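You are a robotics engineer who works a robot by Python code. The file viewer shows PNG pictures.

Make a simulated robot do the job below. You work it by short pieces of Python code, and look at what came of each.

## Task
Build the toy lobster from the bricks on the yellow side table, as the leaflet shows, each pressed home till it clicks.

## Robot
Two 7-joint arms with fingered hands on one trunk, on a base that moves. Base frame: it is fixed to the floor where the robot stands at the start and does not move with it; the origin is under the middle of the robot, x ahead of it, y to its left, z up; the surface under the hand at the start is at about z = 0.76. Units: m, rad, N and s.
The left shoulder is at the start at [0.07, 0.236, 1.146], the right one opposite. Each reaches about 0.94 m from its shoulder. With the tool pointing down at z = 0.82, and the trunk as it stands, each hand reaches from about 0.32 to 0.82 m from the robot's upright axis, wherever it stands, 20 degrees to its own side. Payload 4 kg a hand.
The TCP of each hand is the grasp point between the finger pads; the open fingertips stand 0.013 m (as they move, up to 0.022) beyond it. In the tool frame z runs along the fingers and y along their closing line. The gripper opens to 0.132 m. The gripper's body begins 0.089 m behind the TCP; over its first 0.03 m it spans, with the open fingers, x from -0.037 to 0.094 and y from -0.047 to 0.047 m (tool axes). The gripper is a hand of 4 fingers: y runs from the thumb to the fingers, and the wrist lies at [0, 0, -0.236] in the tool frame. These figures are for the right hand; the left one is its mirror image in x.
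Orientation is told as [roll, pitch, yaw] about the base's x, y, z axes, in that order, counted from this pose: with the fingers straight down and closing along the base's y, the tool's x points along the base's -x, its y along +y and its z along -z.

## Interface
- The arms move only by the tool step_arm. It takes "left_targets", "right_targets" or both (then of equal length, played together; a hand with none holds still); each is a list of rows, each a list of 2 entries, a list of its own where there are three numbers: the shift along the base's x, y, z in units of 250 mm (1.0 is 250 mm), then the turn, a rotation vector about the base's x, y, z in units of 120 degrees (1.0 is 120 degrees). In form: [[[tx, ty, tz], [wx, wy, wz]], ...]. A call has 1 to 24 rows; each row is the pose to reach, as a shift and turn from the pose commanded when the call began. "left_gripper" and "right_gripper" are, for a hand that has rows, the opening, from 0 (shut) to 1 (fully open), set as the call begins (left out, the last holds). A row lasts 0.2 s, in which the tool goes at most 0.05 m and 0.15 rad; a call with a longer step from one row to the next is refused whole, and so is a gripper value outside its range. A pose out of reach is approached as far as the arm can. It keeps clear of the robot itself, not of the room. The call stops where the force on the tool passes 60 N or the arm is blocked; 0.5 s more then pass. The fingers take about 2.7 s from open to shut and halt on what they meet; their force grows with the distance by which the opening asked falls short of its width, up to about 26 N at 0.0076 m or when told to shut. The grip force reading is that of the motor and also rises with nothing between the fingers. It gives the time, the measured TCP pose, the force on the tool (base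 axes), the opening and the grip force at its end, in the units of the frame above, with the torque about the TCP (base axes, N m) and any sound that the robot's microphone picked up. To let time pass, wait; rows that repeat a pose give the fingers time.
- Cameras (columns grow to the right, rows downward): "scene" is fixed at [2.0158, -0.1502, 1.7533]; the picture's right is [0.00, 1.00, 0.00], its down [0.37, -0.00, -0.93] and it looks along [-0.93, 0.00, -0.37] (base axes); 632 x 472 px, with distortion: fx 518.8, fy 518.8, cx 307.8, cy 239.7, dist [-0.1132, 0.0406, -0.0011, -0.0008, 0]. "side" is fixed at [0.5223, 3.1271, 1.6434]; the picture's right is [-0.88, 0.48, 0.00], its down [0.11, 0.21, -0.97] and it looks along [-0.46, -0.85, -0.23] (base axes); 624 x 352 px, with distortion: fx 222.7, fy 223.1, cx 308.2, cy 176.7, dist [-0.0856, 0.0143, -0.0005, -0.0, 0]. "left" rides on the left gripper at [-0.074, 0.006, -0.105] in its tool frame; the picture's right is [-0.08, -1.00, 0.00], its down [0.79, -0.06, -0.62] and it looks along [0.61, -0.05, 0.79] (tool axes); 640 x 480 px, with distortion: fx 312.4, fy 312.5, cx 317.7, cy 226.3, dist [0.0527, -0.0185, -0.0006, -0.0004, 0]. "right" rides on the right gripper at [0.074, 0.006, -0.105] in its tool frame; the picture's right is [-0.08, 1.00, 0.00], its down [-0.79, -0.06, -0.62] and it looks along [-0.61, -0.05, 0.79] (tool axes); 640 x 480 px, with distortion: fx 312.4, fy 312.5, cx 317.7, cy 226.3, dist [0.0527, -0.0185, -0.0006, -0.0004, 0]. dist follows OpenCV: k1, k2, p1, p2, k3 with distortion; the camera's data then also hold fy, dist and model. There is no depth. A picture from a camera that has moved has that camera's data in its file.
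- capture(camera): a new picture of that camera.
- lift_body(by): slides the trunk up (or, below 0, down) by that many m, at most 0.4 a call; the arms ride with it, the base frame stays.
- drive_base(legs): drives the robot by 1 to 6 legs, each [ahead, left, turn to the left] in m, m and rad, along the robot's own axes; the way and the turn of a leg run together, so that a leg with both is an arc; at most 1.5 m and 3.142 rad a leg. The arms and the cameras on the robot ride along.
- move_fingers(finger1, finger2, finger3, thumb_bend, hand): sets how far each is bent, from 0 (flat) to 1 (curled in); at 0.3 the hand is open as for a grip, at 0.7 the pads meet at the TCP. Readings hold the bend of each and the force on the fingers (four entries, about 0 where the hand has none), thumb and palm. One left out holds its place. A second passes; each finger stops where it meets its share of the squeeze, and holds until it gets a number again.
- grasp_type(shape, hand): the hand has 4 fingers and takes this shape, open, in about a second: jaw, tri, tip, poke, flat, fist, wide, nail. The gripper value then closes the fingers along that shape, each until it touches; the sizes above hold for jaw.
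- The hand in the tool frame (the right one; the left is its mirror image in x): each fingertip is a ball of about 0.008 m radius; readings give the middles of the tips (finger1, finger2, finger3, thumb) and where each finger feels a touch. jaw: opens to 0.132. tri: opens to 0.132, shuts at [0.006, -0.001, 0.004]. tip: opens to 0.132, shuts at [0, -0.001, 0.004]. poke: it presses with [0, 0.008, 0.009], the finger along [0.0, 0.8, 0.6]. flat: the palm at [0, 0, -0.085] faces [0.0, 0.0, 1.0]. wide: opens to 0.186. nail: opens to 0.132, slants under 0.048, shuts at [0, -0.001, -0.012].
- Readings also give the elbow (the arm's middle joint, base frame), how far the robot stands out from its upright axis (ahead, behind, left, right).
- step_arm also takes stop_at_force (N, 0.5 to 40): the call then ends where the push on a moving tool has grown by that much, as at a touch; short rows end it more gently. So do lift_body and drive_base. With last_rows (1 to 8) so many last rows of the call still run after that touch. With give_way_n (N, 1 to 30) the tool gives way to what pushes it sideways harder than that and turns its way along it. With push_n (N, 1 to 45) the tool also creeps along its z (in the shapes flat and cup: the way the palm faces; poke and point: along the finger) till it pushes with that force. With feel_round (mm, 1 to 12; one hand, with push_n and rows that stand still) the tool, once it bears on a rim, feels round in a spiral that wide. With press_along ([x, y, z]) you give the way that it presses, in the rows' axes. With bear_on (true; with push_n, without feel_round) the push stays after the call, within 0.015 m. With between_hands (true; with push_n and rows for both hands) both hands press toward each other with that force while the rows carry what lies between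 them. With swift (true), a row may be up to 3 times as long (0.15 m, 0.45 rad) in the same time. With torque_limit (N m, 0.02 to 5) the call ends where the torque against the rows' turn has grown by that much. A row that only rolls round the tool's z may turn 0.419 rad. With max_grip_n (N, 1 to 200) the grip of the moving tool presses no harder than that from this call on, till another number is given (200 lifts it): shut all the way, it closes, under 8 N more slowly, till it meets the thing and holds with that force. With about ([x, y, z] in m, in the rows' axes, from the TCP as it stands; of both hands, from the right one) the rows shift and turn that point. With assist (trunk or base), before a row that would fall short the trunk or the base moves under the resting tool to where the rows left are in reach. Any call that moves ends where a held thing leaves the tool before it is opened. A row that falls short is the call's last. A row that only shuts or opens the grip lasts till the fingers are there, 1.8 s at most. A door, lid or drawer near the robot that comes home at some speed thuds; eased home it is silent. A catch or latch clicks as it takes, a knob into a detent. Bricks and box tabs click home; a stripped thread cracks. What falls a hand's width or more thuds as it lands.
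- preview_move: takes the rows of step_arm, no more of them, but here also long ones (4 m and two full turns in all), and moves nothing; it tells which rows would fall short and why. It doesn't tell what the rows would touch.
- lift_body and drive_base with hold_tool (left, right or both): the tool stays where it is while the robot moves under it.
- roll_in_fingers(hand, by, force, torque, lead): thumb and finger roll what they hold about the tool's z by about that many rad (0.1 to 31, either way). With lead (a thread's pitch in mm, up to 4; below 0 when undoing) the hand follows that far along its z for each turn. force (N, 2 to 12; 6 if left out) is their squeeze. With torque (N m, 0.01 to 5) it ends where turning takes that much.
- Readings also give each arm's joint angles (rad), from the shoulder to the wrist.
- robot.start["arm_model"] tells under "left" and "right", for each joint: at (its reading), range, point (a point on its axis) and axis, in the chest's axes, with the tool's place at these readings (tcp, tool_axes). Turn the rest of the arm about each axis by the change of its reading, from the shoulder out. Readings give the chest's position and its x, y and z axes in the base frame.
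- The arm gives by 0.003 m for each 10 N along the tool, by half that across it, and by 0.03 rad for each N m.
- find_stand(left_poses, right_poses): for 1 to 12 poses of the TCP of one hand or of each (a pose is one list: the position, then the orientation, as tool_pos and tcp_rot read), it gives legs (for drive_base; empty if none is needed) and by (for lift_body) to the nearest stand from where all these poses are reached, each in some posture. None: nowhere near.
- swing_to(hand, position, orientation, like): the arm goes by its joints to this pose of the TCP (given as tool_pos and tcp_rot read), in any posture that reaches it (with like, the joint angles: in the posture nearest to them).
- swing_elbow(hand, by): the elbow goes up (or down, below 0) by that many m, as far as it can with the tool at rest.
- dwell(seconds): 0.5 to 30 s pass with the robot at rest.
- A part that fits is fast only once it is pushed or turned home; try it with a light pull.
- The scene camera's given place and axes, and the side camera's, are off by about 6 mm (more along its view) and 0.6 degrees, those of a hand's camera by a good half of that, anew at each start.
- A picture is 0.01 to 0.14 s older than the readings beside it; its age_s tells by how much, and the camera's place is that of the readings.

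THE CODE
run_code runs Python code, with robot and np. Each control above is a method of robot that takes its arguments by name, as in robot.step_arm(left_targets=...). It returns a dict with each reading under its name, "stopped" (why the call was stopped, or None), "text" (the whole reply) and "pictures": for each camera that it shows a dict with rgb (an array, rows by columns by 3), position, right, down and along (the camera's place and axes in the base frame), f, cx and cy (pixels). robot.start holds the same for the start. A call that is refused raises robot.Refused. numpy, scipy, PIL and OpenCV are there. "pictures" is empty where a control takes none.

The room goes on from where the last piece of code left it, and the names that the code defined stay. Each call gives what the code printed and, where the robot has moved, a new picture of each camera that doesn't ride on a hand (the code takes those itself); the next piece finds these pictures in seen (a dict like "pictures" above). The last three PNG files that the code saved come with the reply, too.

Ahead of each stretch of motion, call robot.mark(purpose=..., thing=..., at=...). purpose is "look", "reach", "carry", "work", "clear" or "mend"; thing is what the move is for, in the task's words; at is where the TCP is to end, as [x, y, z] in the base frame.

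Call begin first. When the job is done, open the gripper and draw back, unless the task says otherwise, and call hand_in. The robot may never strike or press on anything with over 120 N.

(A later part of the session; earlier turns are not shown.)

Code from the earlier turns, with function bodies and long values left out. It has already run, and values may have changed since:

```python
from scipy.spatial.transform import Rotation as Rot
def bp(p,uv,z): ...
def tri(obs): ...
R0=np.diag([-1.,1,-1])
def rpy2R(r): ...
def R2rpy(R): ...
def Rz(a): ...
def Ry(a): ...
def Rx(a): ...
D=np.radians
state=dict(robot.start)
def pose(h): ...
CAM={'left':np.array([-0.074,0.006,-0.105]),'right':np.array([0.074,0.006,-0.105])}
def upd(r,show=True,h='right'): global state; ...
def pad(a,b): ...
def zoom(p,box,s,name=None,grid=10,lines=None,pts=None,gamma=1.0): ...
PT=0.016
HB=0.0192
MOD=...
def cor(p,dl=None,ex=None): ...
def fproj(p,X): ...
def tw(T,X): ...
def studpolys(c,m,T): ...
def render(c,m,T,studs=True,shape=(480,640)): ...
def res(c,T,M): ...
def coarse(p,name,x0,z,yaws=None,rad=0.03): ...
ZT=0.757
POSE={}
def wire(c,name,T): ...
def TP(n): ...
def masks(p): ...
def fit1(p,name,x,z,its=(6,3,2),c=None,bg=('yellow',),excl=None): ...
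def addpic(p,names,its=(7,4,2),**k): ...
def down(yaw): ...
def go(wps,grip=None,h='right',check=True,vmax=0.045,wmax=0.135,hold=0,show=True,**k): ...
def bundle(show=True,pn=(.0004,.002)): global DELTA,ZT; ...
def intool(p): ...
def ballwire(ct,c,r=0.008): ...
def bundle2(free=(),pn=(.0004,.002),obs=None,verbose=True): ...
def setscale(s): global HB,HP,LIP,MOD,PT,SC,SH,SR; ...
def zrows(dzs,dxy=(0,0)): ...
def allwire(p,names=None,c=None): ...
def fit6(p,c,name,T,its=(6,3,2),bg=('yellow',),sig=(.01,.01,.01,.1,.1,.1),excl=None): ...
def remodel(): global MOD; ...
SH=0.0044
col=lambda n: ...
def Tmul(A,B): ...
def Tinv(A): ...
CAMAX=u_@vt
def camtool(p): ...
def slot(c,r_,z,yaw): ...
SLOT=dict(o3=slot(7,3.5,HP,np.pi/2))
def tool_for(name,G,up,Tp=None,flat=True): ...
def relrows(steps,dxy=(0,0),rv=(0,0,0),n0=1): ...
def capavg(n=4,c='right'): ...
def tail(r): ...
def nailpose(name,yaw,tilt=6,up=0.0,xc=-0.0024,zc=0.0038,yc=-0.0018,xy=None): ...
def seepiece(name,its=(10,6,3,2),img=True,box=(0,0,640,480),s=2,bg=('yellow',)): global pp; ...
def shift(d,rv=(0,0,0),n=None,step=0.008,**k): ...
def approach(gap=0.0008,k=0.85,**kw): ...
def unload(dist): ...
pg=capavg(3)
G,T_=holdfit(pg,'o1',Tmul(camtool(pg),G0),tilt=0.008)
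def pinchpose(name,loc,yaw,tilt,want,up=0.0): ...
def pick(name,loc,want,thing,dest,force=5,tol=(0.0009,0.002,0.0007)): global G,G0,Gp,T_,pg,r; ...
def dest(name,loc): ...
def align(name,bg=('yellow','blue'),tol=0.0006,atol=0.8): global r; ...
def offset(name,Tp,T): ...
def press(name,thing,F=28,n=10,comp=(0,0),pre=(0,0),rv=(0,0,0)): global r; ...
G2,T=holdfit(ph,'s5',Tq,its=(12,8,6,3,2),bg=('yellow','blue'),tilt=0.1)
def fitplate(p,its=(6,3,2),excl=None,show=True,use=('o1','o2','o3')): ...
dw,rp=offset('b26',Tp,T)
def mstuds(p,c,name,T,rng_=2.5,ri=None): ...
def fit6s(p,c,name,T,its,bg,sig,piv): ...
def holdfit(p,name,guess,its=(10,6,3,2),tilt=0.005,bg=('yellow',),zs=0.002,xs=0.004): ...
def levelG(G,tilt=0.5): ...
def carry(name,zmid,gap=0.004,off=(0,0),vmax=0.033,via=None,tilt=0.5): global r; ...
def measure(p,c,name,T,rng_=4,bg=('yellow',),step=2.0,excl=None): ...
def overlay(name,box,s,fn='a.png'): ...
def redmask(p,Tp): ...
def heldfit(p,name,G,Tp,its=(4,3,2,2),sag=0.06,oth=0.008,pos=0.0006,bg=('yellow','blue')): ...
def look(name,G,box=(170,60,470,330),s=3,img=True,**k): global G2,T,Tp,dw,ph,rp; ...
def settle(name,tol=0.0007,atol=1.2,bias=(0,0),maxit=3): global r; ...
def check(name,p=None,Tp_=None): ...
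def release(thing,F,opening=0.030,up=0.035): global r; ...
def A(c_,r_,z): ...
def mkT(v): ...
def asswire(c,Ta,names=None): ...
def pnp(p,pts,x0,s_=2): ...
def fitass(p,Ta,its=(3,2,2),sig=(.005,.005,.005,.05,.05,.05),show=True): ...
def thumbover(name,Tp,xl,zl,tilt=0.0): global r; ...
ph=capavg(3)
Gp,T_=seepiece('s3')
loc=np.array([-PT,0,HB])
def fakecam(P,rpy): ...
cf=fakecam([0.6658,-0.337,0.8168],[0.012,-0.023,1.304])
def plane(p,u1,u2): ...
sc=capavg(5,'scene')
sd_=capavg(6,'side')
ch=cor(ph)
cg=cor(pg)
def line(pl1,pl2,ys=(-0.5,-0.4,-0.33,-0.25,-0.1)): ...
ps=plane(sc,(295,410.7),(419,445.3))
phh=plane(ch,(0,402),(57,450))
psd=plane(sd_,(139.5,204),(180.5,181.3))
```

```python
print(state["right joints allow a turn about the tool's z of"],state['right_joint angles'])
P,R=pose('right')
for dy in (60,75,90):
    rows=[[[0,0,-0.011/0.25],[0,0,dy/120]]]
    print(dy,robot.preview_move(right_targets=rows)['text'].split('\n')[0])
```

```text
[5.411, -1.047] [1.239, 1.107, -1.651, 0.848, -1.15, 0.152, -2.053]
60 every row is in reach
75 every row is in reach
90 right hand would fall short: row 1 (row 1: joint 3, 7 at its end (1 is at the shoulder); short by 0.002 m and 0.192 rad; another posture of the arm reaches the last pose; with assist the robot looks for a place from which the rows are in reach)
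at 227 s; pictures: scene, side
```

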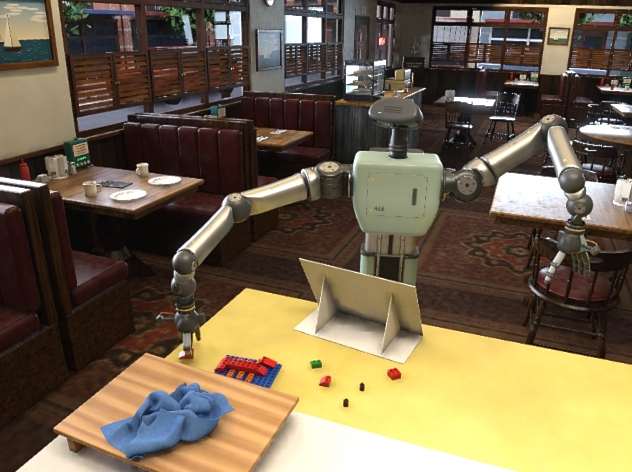

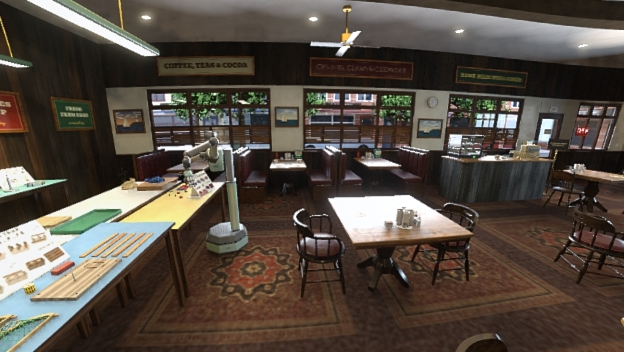

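```python
P,R=pose('right'); tR=Rz(D(-15.5))@Rx(D(-2.0))@R0; tp=np.array([0.510,-0.350,0.7775])
robot.mark(purpose='carry',thing='red claw slope',at=tp.tolist())
r=go([(np.r_[P[:2]+(tp[:2]-P[:2])*0.08,0.802],Rz(D(-9))@R),(np.r_[tp[:2],0.796],tR),(tp+[0,0,0.002],tR)],vmax=0.02,wmax=0.135)
print(r['right_finger forces'],r.get('right_touch'),r['right_fingertips'])
pg=capavg(3); G,T_=heldfit(pg,'s3',G,TP('plate'),bg=('yellow',))
print('lowest',tw(T_,MOD['s3']['V'])[:,2].min()-ZT,'pinch',tw(T_,loc)[2]-ZT-HB)
zoom(pg,(0,0,640,480),2,'a.png',grid=40,gamma=0.8,lines=wire(cor(pg),'s3',T_))
```

```text
t 230.1 stop stopped in row 15 (right hand): the held thing left the tool; the commanded pose is now the measured one pos [0.5271, -0.382, 0.7967] rot [-0.037, 0.0, 0.088] F [0.1, 0.2, -0.2] M [0.02, 0.01, 0.02] w 0.0045 ff 0.1
[0.1, 0.0, 0.0, 0.0, 0.0, 0.0] None [[0.0232, 0.1012, -0.0108], [-0.0001, 0.0084, -0.0114], [-0.0233, 0.1012, -0.0119], [-0.0002, -0.0139, -0.012]]
Traceback (most recent call last):
  File "code114", line 5, in <module>
    pg=capavg(3); G,T_=heldfit(pg,'s3',G,TP('plate'),bg=('yellow',))
                       ~~~~~~~^^^^^^^^^^^^^^^^^^^^^^^^^^^^^^^^^^^^^^
  File "code80", line 20, in heldfit
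    wt=np.concatenate([np.full(len(m[0]),w) for m,w in zip(Ms,(1,0.6)) if m is not None]); Ms=[m for m in Ms if m is not None]
ValueError: need at least one array to concatenate
at 230 s; pictures: scene, side
```

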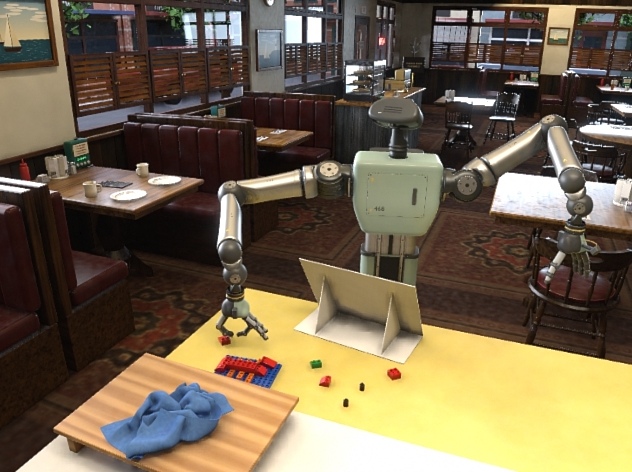

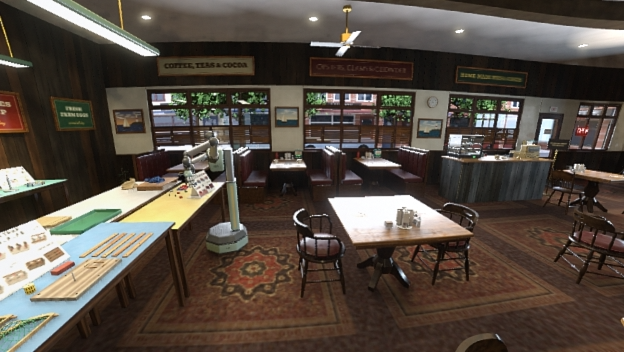

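```python
tail(r)
pp=capavg(4); zoom(pp,(0,0,640,480),2,'a.png',grid=40,gamma=0.8)
sc=capavg(4,'scene'); zoom(sc,(190,310,300,390),10,'b.png',grid=20)
```

```text
['stopped in row 15 (right hand): the held thing left the tool; the commanded pose is now the measured one']
at 230 s; pictures: a.png, b.png
```

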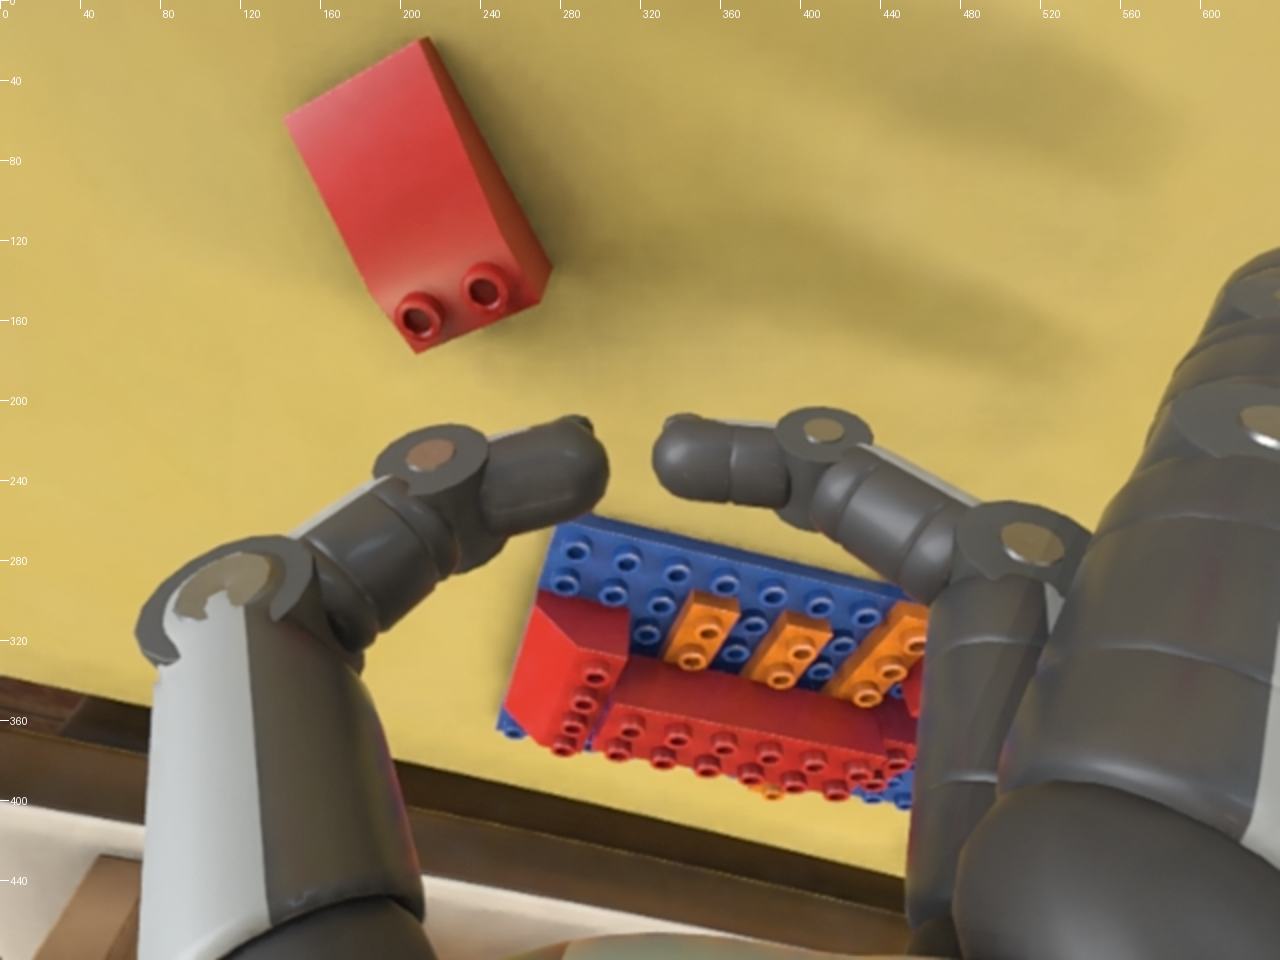

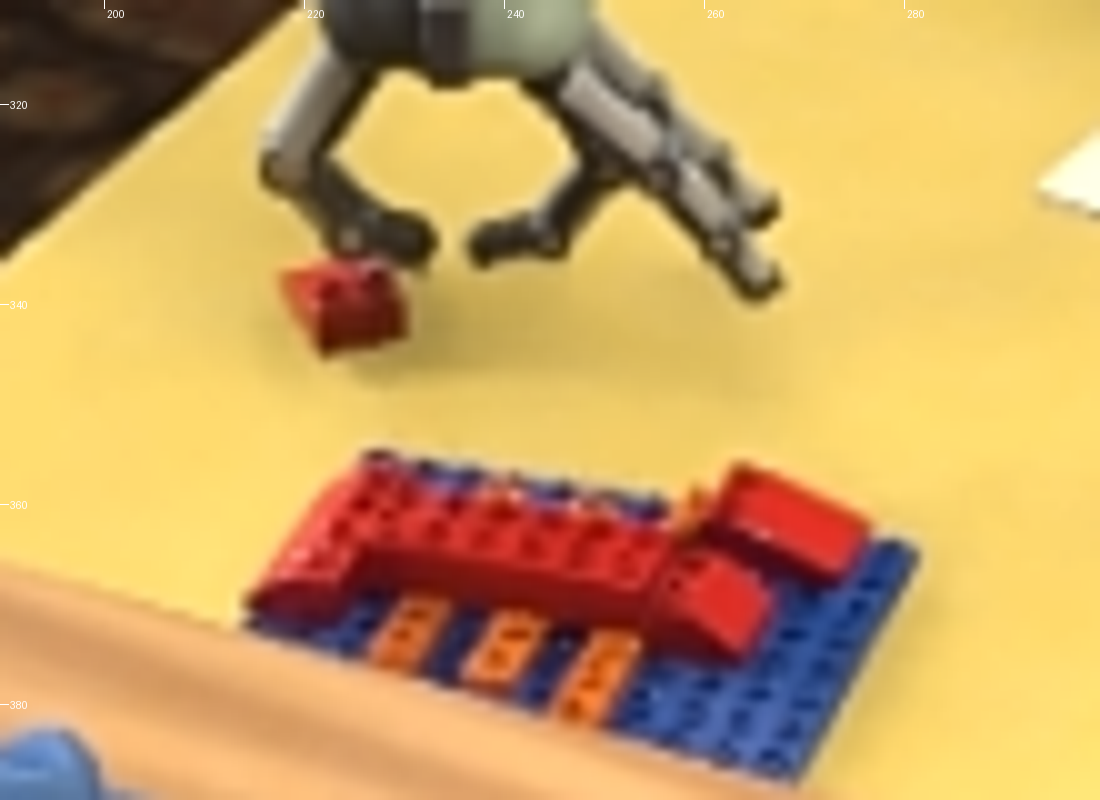

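```python
X0=bp(cor(pp),np.array([205.,95]),ZT+0.01); best=coarse(pp,'s3',X0,ZT); print(best[:3])
POSE['s3']=np.array(best[0][1:]); Gp,T_=seepiece('s3',its=(6,3,2)); print(POSE['s3'],np.degrees(POSE['s3'][2]))
Tp,_=fitplate(pp)
```

```text
[(np.float64(0.974661886915431), np.float64(0.49318561555737656), np.float64(-0.42772441623879387), np.float64(3.5779249665883754)), (np.float64(0.931734905209495), np.float64(0.4931685043660504), np.float64(-0.42764350291965464), np.float64(3.490658503988659)), (np.float64(0.9262897300750679), np.float64(0.4932659194810585), np.float64(-0.42783124456232746), np.float64(3.6651914291880923))]
s3 pinch in tool [ 20.7 -36.8  20.6] rpy [  -1.8    0.6 -160.3] sd [0.06 0.07 0.14] [0.1 0.2 0.1] med 0.11 n 182
s3 moved [ 0.1  0.1 -0.2]
[ 0.4933 -0.4276  3.5742] 204.78394869532974
plate [ 0.6689 -0.3318  0.7608] [ 0.1  -0.09 74.46] sd [0.19 0.11 0.14] med 0.12 n 196
at 230 s; pictures: a.png
```

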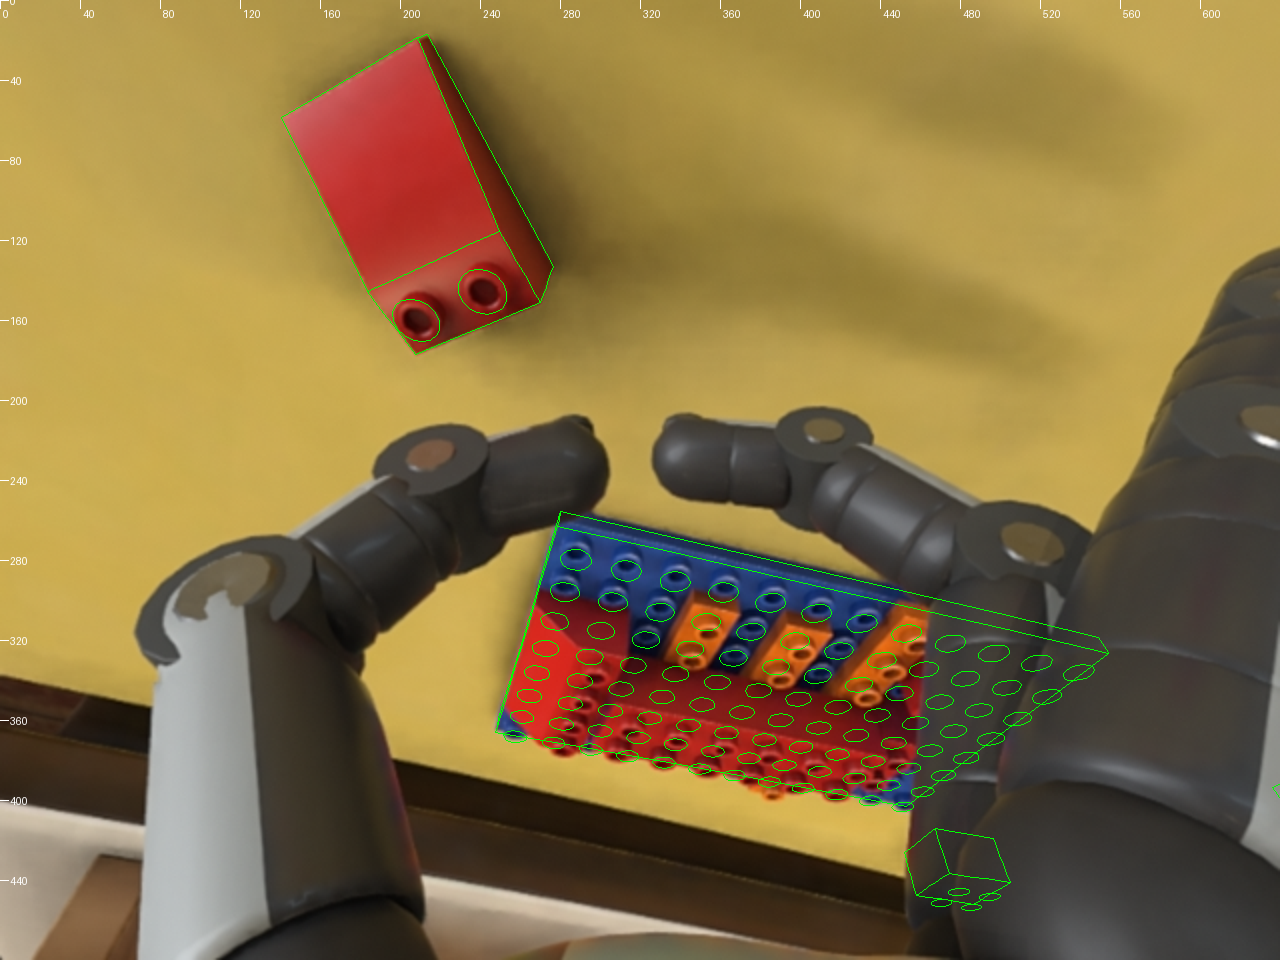

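```python
POSE['plate']=np.array([0.6705,-0.3320,D(74.5)])
loc=np.array([-PT,0,HB]); want=np.array([0.0,-0.0025,-0.0029])
tp,tR=pinchpose('s3',loc,POSE['s3'][2]-np.pi/2,1.5,want,up=0.014)
robot.mark(purpose='mend',thing='red claw slope',at=(tp-[0,0,0.014]).round(4).tolist())
P,R=pose('right')
r=go([(np.r_[tp[:2],0.796],Rz(D(-10))@tR),(tp,tR)],grip=0.0095,vmax=0.02,wmax=0.14)
print(r['right_finger forces'],r.get('right_touch'),r['right_fingertips'])
Gp,T_=seepiece('s3',box=(180,80,460,320),s=4)
```

```text
t 233.5 stop None pos [0.5042, -0.4225, 0.79] rot [0.031, -0.002, 2.004] F [0.3, -0.5, -0.2] M [0.02, -0.01, -0.04] w 0.0078 ff 0.0
[0.1, 0.0, 0.0, 0.0, 0.0, 0.1] None [[0.0232, 0.1017, -0.0117], [-0.0006, 0.0127, -0.0103], [-0.0235, 0.1015, -0.0125], [-0.0002, -0.0139, -0.012]]
s3 pinch in tool [ 1.2 -4.4 10.9] rpy [-0.1  1.5 90. ] sd [0.06 0.1  0.2 ] [0.2 0.1 0.1] med 0.12 n 167
s3 moved [-0.3 -0.4  0.2]
at 233 s; pictures: scene, side, a.png
```

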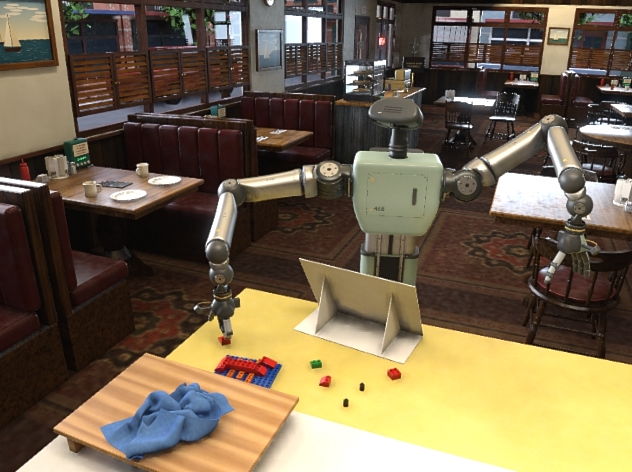

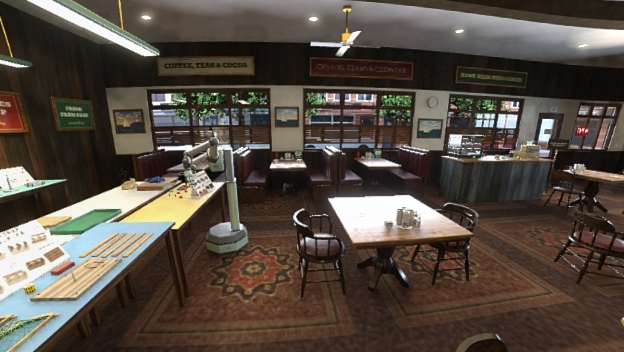

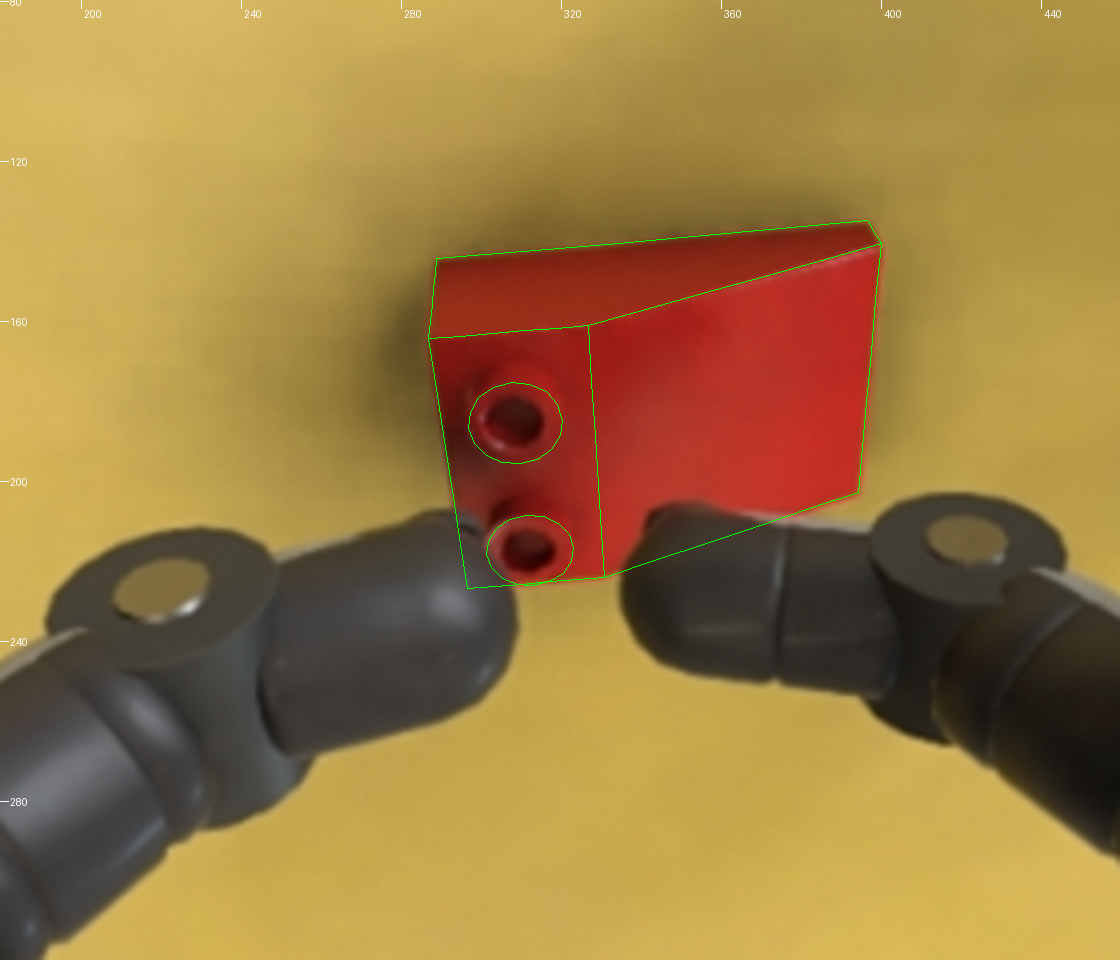

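```python
want=np.array([0.0,-0.0010,-0.0028])
pick('s3',loc,want,'red claw slope',dest('s3',loc),force=7,tol=(0.001,0.0014,0.0007))
```

```text
t 234.3 stop None pos [0.5062, -0.4232, 0.7769] rot [0.03, -0.002, 2.001] F [-0.4, 0.4, -0.6] M [0.01, 0.03, 0.02] w 0.0078 ff 0.0
s3 pinch in tool [-0.4 -1.3 -1.5] rpy [-0.   1.6 90.1] sd [0.07 0.1  0.19] [0.2 0.1 0.1] med 0.16 n 148
s3 moved [ 0.6  0.2 -0.3]
err [-0.4 -0.3  1.3]
t 234.9 stop None pos [0.5079, -0.4227, 0.7768] rot [0.03, 0.0, 2.001] F [0.2, 0.1, 0.7] M [-0.03, 0.01, 0.03] w 0.0078 ff 0.0
s3 pinch in tool [ 0.1 -0.8 -3. ] rpy [-0.1  1.6 90. ] sd [0.08 0.1  0.19] [0.2 0.1 0.1] med 0.15 n 141
s3 moved [ 0.4 -0.1  0. ]
err [ 0.1  0.2 -0.2]
t 235.6 stop None pos [0.5074, -0.4228, 0.7772] rot [0.03, 0.0, 2.001] F [-1.4, 0.1, 0.7] M [0.0, 0.01, 0.04] w 0.0014 ff 7.1
[0.0, 2.8, 0.0, 0.0, 2.2, 0.1] [None, [-0.0029, 0.0048, -0.0033], None, [-0.0024, -0.0045, -0.0028]] [[0.0232, 0.1017, -0.0117], [-0.0009, 0.0083, -0.0099], [-0.0235, 0.1015, -0.0125], [0.0007, -0.0116, -0.0122]]
s3 pinch in tool [ 0.5  0.2 -2.7] rpy [-0.5  1.4 90.3] sd [0.1  0.19 0.34] [0.4 0.3 0.2] med 0.12 n 118
t 236.5 stop None pos [0.5084, -0.4217, 0.7877] rot [0.03, 0.0, 2.001] F [0.2, 0.0, -0.2] M [0.0, -0.05, -0.03] w 0.0014 ff 7.2
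[0.0, 6.5, 0.1, 0.0, 6.1, 0.1] [None, [-0.0008, 0.0034, -0.0033], None, [-0.0011, -0.0048, -0.0032]]
s3 pinch in tool [ 0.3 -0.1 -3.1] rpy [-0.6  1.6 90. ] sd [0.1  0.23 0.39] [0.4 0.3 0.2] med 0.13 n 125
at 237 s; pictures: scene, side, a.png
```

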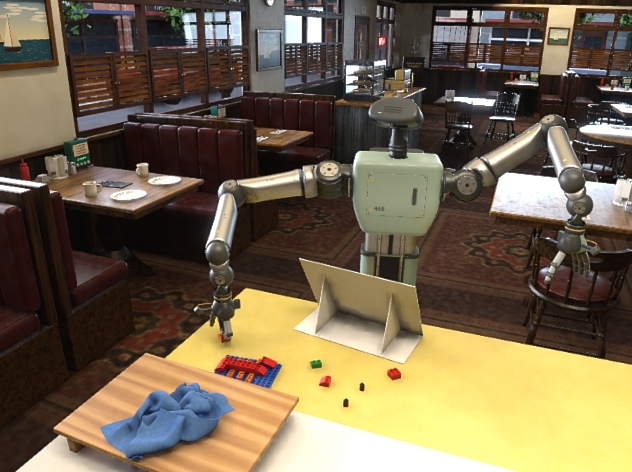

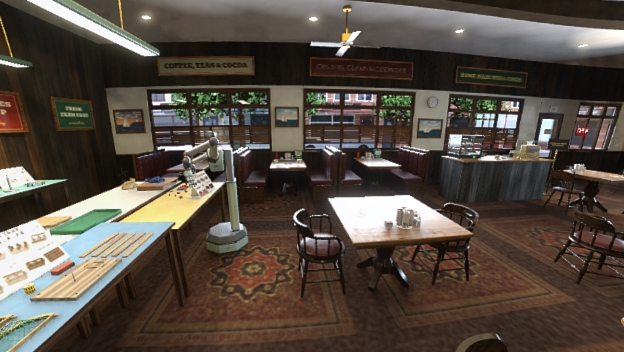

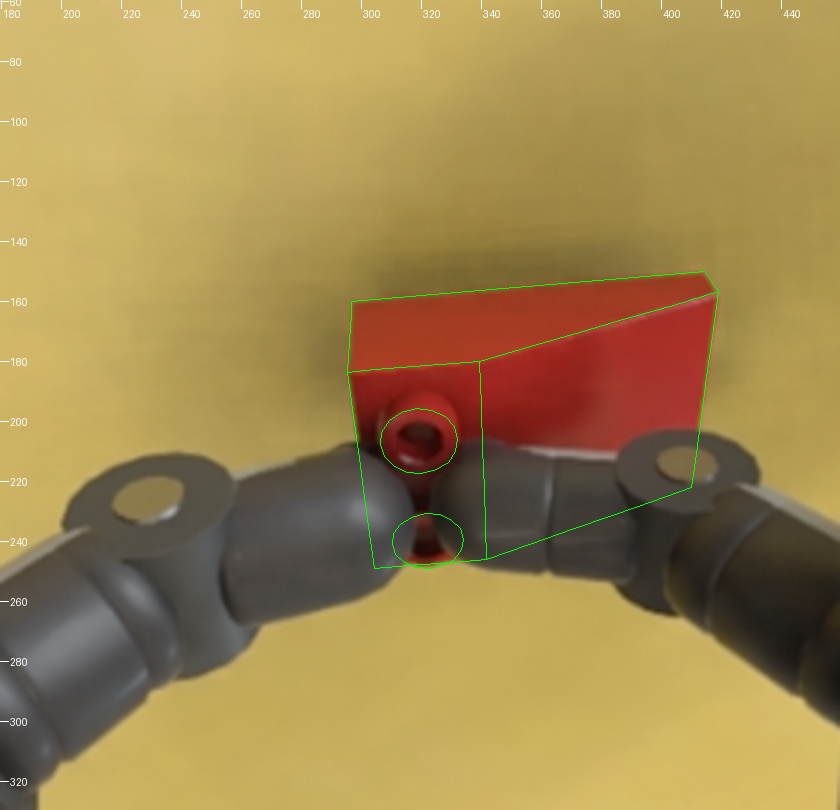

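```python
tp,tR=tool_for('s3',G,SH+0.005); tp=tp+TP('plate')[0]@np.r_[0.003,0,0]; print(tp,np.degrees(R2rpy(tR)))
P,R=pose('right')
def Rmid(f): return Rot.from_rotvec(Rot.from_matrix(tR@R.T).as_rotvec()*f).as_matrix()@R
wps=[(np.r_[P[:2]+(tp[:2]-P[:2])*0.12,0.822],Rmid(0.2)),(np.r_[P[:2]+(tp[:2]-P[:2])*0.6,0.826],Rmid(0.63)),(np.r_[tp[:2],0.821],Rmid(0.97)),(tp,tR)]
r=go(wps,vmax=0.02,wmax=0.14); print(r['right_finger forces'],r.get('right_touch'),r['right_fingertips'])
look('s3',G,box=(140,40,500,340),s=3)
```

```text
[ 0.728  -0.3035  0.7914] [  1.5657   0.5598 -15.4974]
t 240.7 stop None pos [0.727, -0.3028, 0.7919] rot [0.02, 0.009, -0.269] F [0.2, -0.3, -0.4] M [0.05, -0.02, 0.0] w 0.0015 ff 3.5
[0.1, 4.1, 0.0, 0.0, 3.1, 0.1] [None, [0.0, 0.0026, -0.0032], None, [0.0004, -0.0053, -0.003]] [[0.0234, 0.0911, -0.0032], [0.0001, 0.0083, -0.0106], [-0.0232, 0.0865, -0.0012], [0.0002, -0.0109, -0.0125]]
plate [ 0.6699 -0.3307  0.7612] [-0.01  0.01 74.58] sd [0.07 0.04 0.06] med 0.11 n 230
s3 pinch in tool [ 0.6  0.  -3.4] rpy [-1.  1. 90.] med 0.14 n 100
s3 off slot: pinch [2.5  1.75 9.85] base [2.54 1.67 9.88] low 9.7 rpy [-0.37 -0.09  0.15]
at 241 s; pictures: scene, side, a.png
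```

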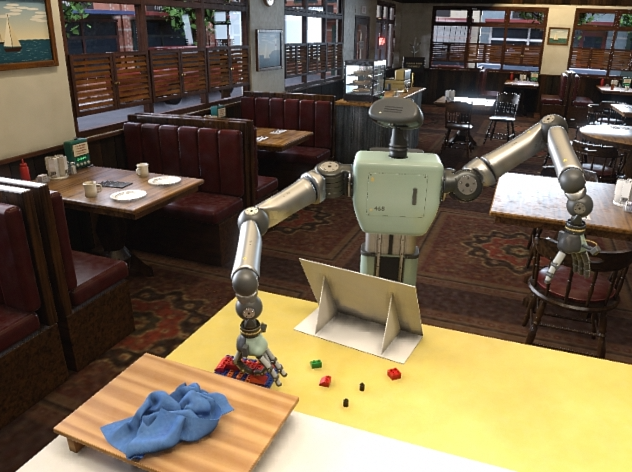

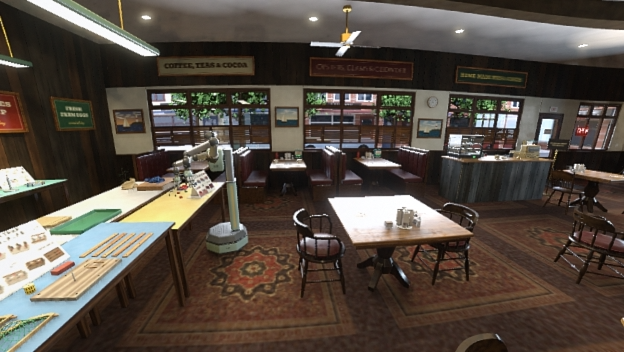

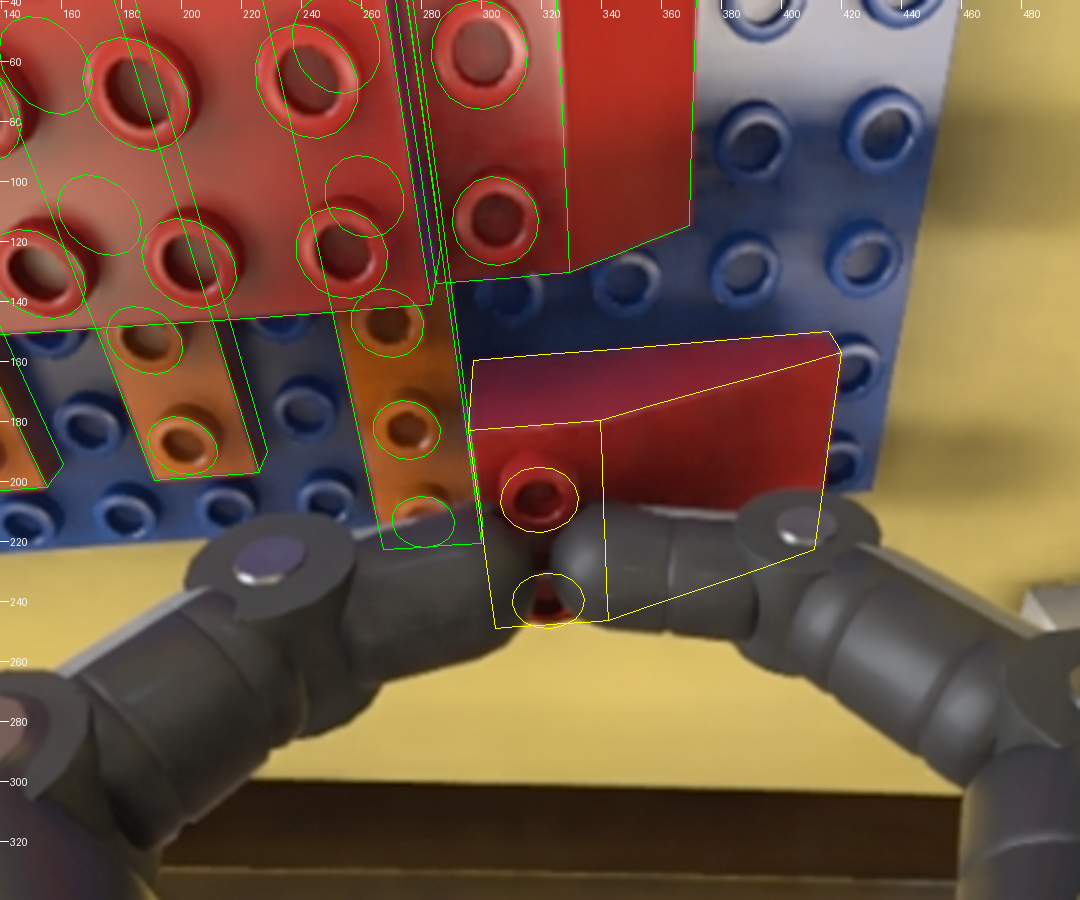

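```python
av=Tp[0][:,0]; bv=Tp[0][:,1]
r=shift(-dw+av*0.0012+np.array([0,0,SH+0.0006]),step=0.003)
look('s3',G2,img=False)
e=dw-av*0.0002
if np.linalg.norm(e[:2])>0.0006 or dw[2]>0.006: ok=settle('s3',bias=(0.0002,0)); print(ok)
overlay('s3',(220,100,460,300),5); print(state['right_finger forces'],state['right_contact_force'])
```

```text
t 241.6 stop None pos [0.7286, -0.3063, 0.7865] rot [0.017, 0.009, -0.267] F [0.3, 0.1, 0.0] M [0.0, -0.01, -0.01] w 0.0015 ff 3.4
plate [ 0.6699 -0.3311  0.7618] [ 0.05 -0.03 74.59] sd [0.07 0.04 0.06] med 0.13 n 237
s3 pinch in tool [ 0.6 -0.2 -3.5] rpy [-1.   0.7 89.9] med 0.11 n 69
s3 off slot: pinch [0.31 0.22 4.47] base [0.43 0.14 4.57] low 4.3 rpy [-0.33 -0.34  0.12]
[0.0, 4.2, 0.0, 0.0, 3.0, 0.1] [0.3, 0.1, 0.0]
at 242 s; pictures: scene, side, a.png
```

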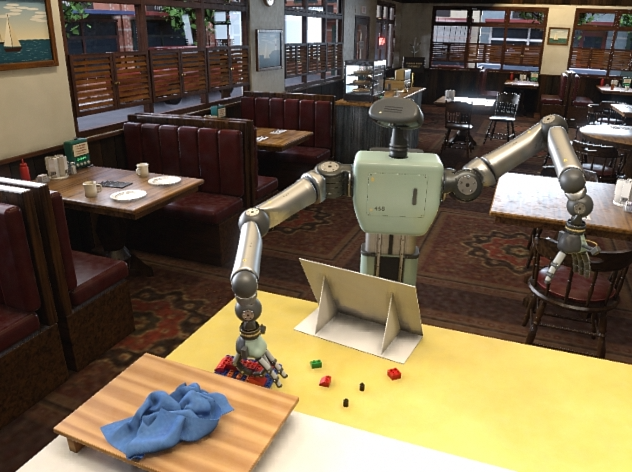

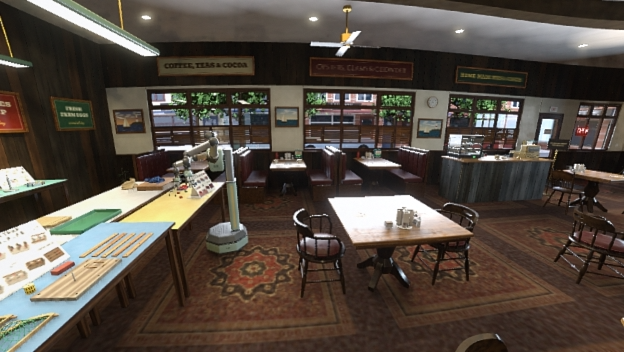

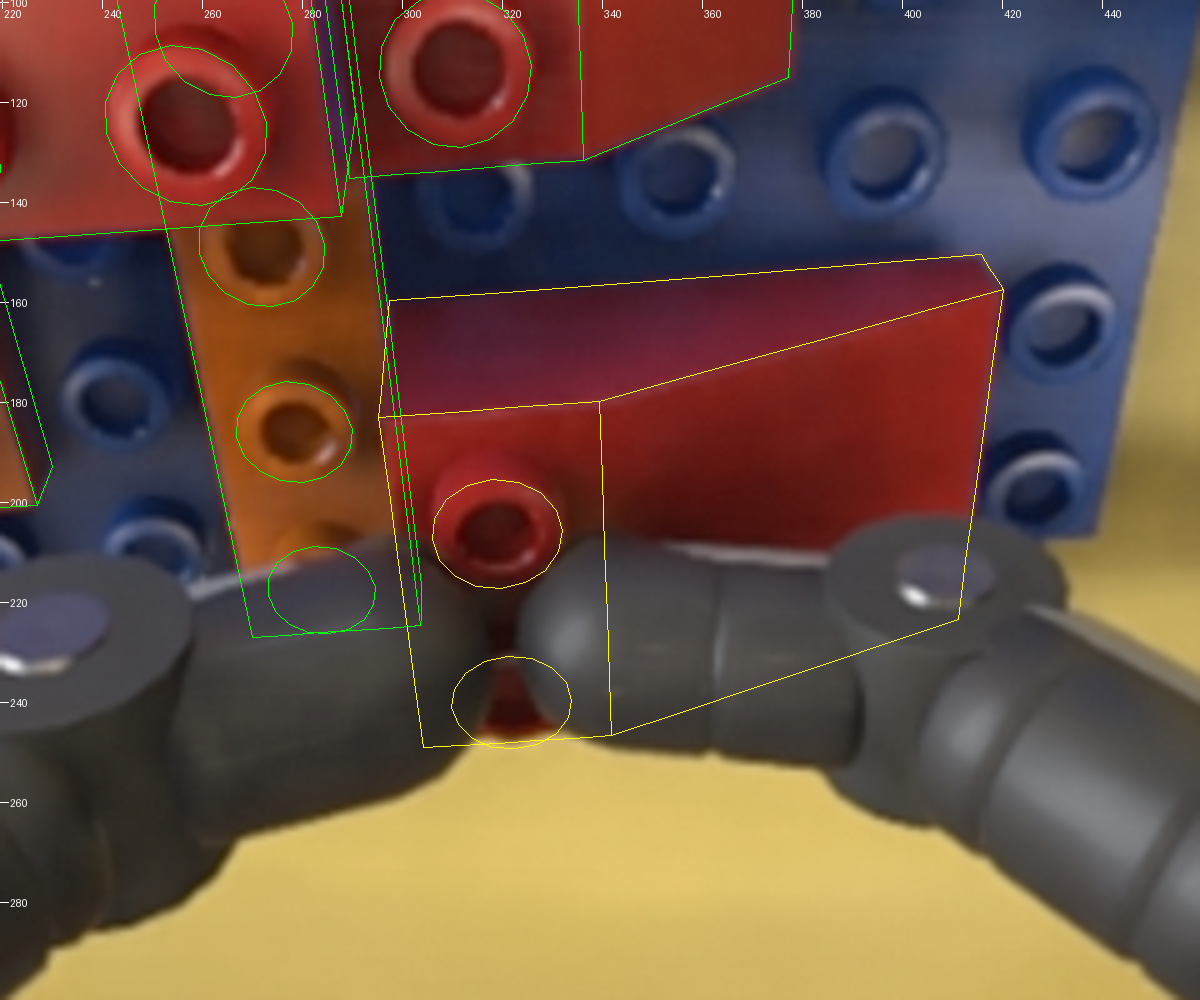

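```python
press('s3','red claw slope',F=20,n=8)
print(r['right_fingertips'])
ph=capavg(3); Tp,_=fitplate(ph); check('s3')
T=Tmul(Tp,SLOT['s3']); overlay('s3',(180,80,480,320),4)
```

```text
t 243.5 stop None pos [0.7273, -0.3051, 0.781] rot [0.017, 0.006, -0.269] F [-3.1, -3.7, 19.2] M [-0.01, -0.03, 0.0] w 0.0059 ff 7.2
[0.0, 18.5, 0.0, 0.1, 20.5, 0.0] [None, [-0.0002, 0.0048, -0.0059], None, [-0.0013, -0.0053, -0.0051]]
[]
[[0.0232, 0.0858, -0.0009], [0.0002, 0.0078, -0.0128], [-0.023, 0.0799, 0.0039], [-0.0001, -0.0116, -0.0147]]
plate [ 0.6716 -0.3305  0.7608] [ 0.07  0.02 74.63] sd [0.07 0.04 0.07] med 0.13 n 226
s3 pinch in tool [-0.3  0.3 -3.9] rpy [-1.7 -1.6 89.3] med 0.13 n 53
s3 off slot: pinch [ 0.25 -0.8  -0.73] base [ 1.11 -1.52  0.03] low -1.5 rpy [-1.5  -2.66 -0.75]
at 244 s; pictures: scene, side, a.png
```

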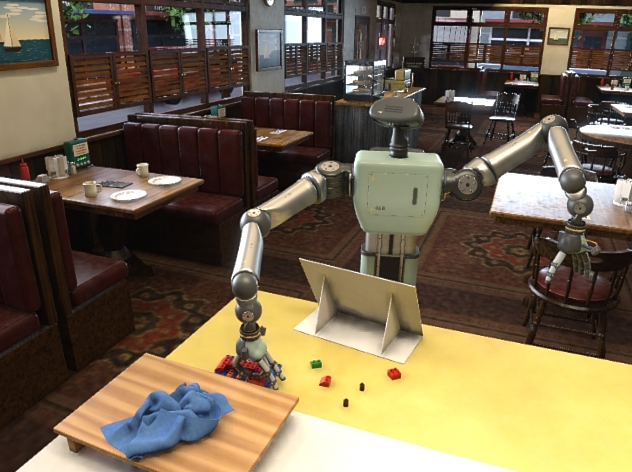

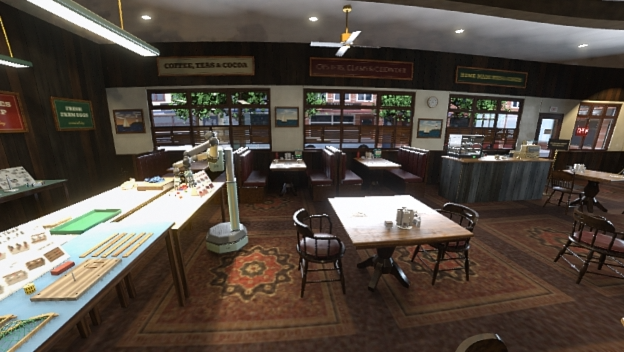

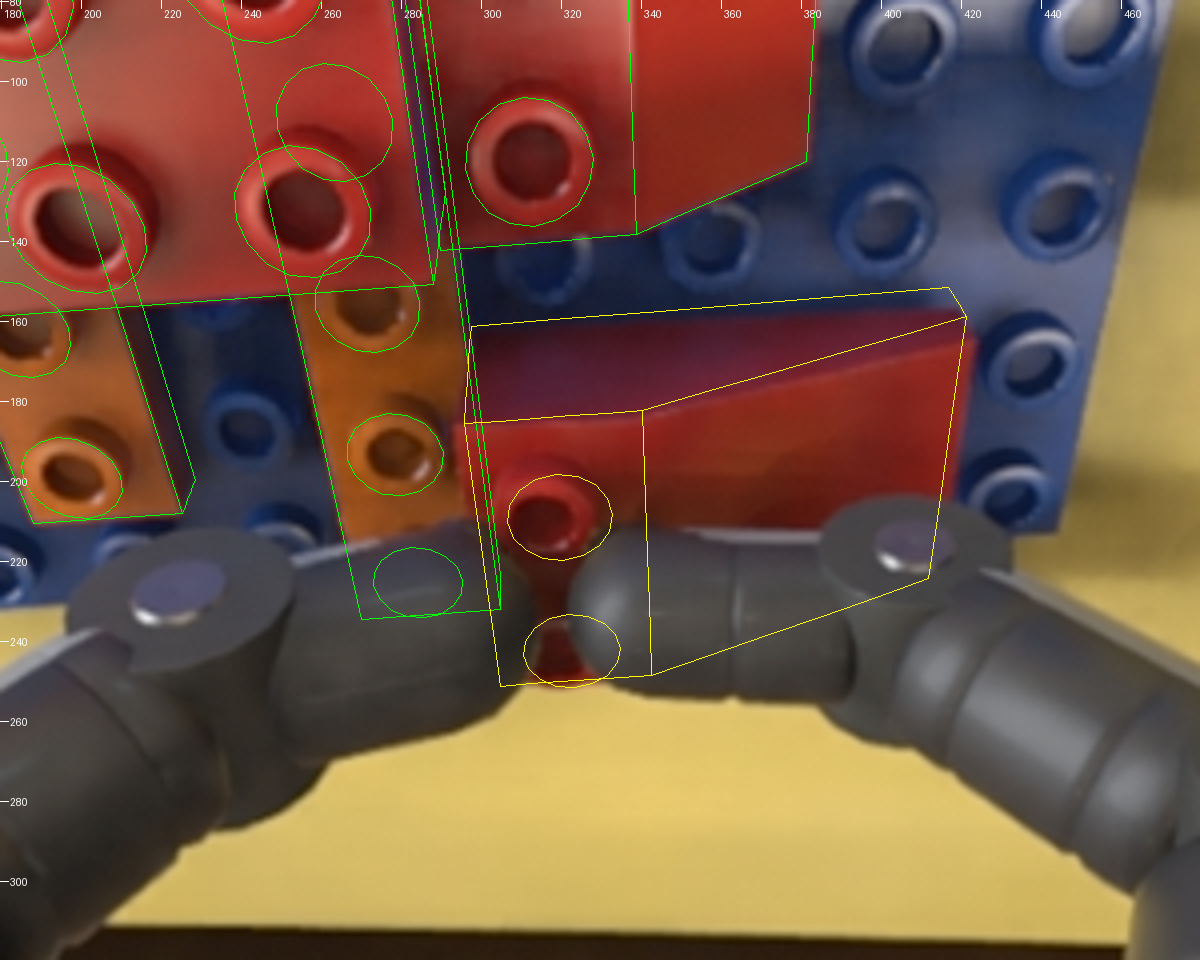

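```python
robot.mark(purpose='work',thing='red claw slope',at=tw(Tmul(Tp,SLOT['s3']),np.array([-0.0145,0,0.009])).round(4).tolist())
r=unload(0.010); print(r['right_finger forces'],r.get('right_touch'))
r=upd(robot.step_arm(right_targets=zrows([0.001]),right_gripper=0.042/0.132)); print(r['right_finger forces'],r.get('right_touch'),r['right_fingertips'])
ph=capavg(3); Tp,_=fitplate(ph)
Gs=Tmul(Tinv(camtool(ph)),Tmul(Tmul(Tp,SLOT['s3']),(Ry(D(-4)),np.array([0.0004,0,0.0016]))))
T,sd,e,M=fit6s(ph,cor(ph),'s3',Tmul(camtool(ph),Gs),(4,3,2),('yellow','blue'),(.001,.001,.001,.03,.03,.03),loc); offset('s3',Tp,T)
Tt=camtool(ph)
for t in state['right_fingertips']: print(tw(Tinv(Tmul(Tp,SLOT['s3'])),tw(Tt,np.array(t))).round(4))
overlay('s3',(160,80,500,320),4)
```

```text
t 244.6 stop None pos [0.7293, -0.3036, 0.7834] rot [0.02, 0.011, -0.268] F [0.4, -0.9, 1.6] M [0.0, -0.02, 0.01] w 0.0019 ff 4.5
[0.1, 8.4, 0.0, 0.1, 9.7, 0.0] [None, [-0.0009, 0.0033, -0.0036], None, [-0.0012, -0.0054, -0.0023]]
t 245.3 stop None pos [0.7291, -0.3037, 0.7838] rot [0.02, 0.011, -0.268] F [0.2, -0.3, -0.2] M [-0.02, 0.03, -0.05] w 0.0041 ff 0.1
[0.0, 0.0, 0.0, 0.0, 0.1, 0.1] None [[0.0232, 0.0858, -0.0009], [0.0001, 0.0083, -0.0107], [-0.023, 0.0784, 0.0045], [-0.0005, -0.0133, -0.0119]]
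plate [ 0.6703 -0.3309  0.76  ] [-0.02  0.06 74.69] sd [0.07 0.03 0.06] med 0.11 n 209
s3 off slot: pinch [-1.14 -0.29 -0.16] base [ 0.63 -0.27  1.47] low -0.8 rpy [-0.   -5.57  0.08]
[0.0697 0.0227 0.0193]
[-0.008  -0.0005  0.0274]
[ 0.0624 -0.0234  0.0132]
[-0.0296 -0.0011  0.0282]
at 246 s; pictures: scene, side, a.png
```

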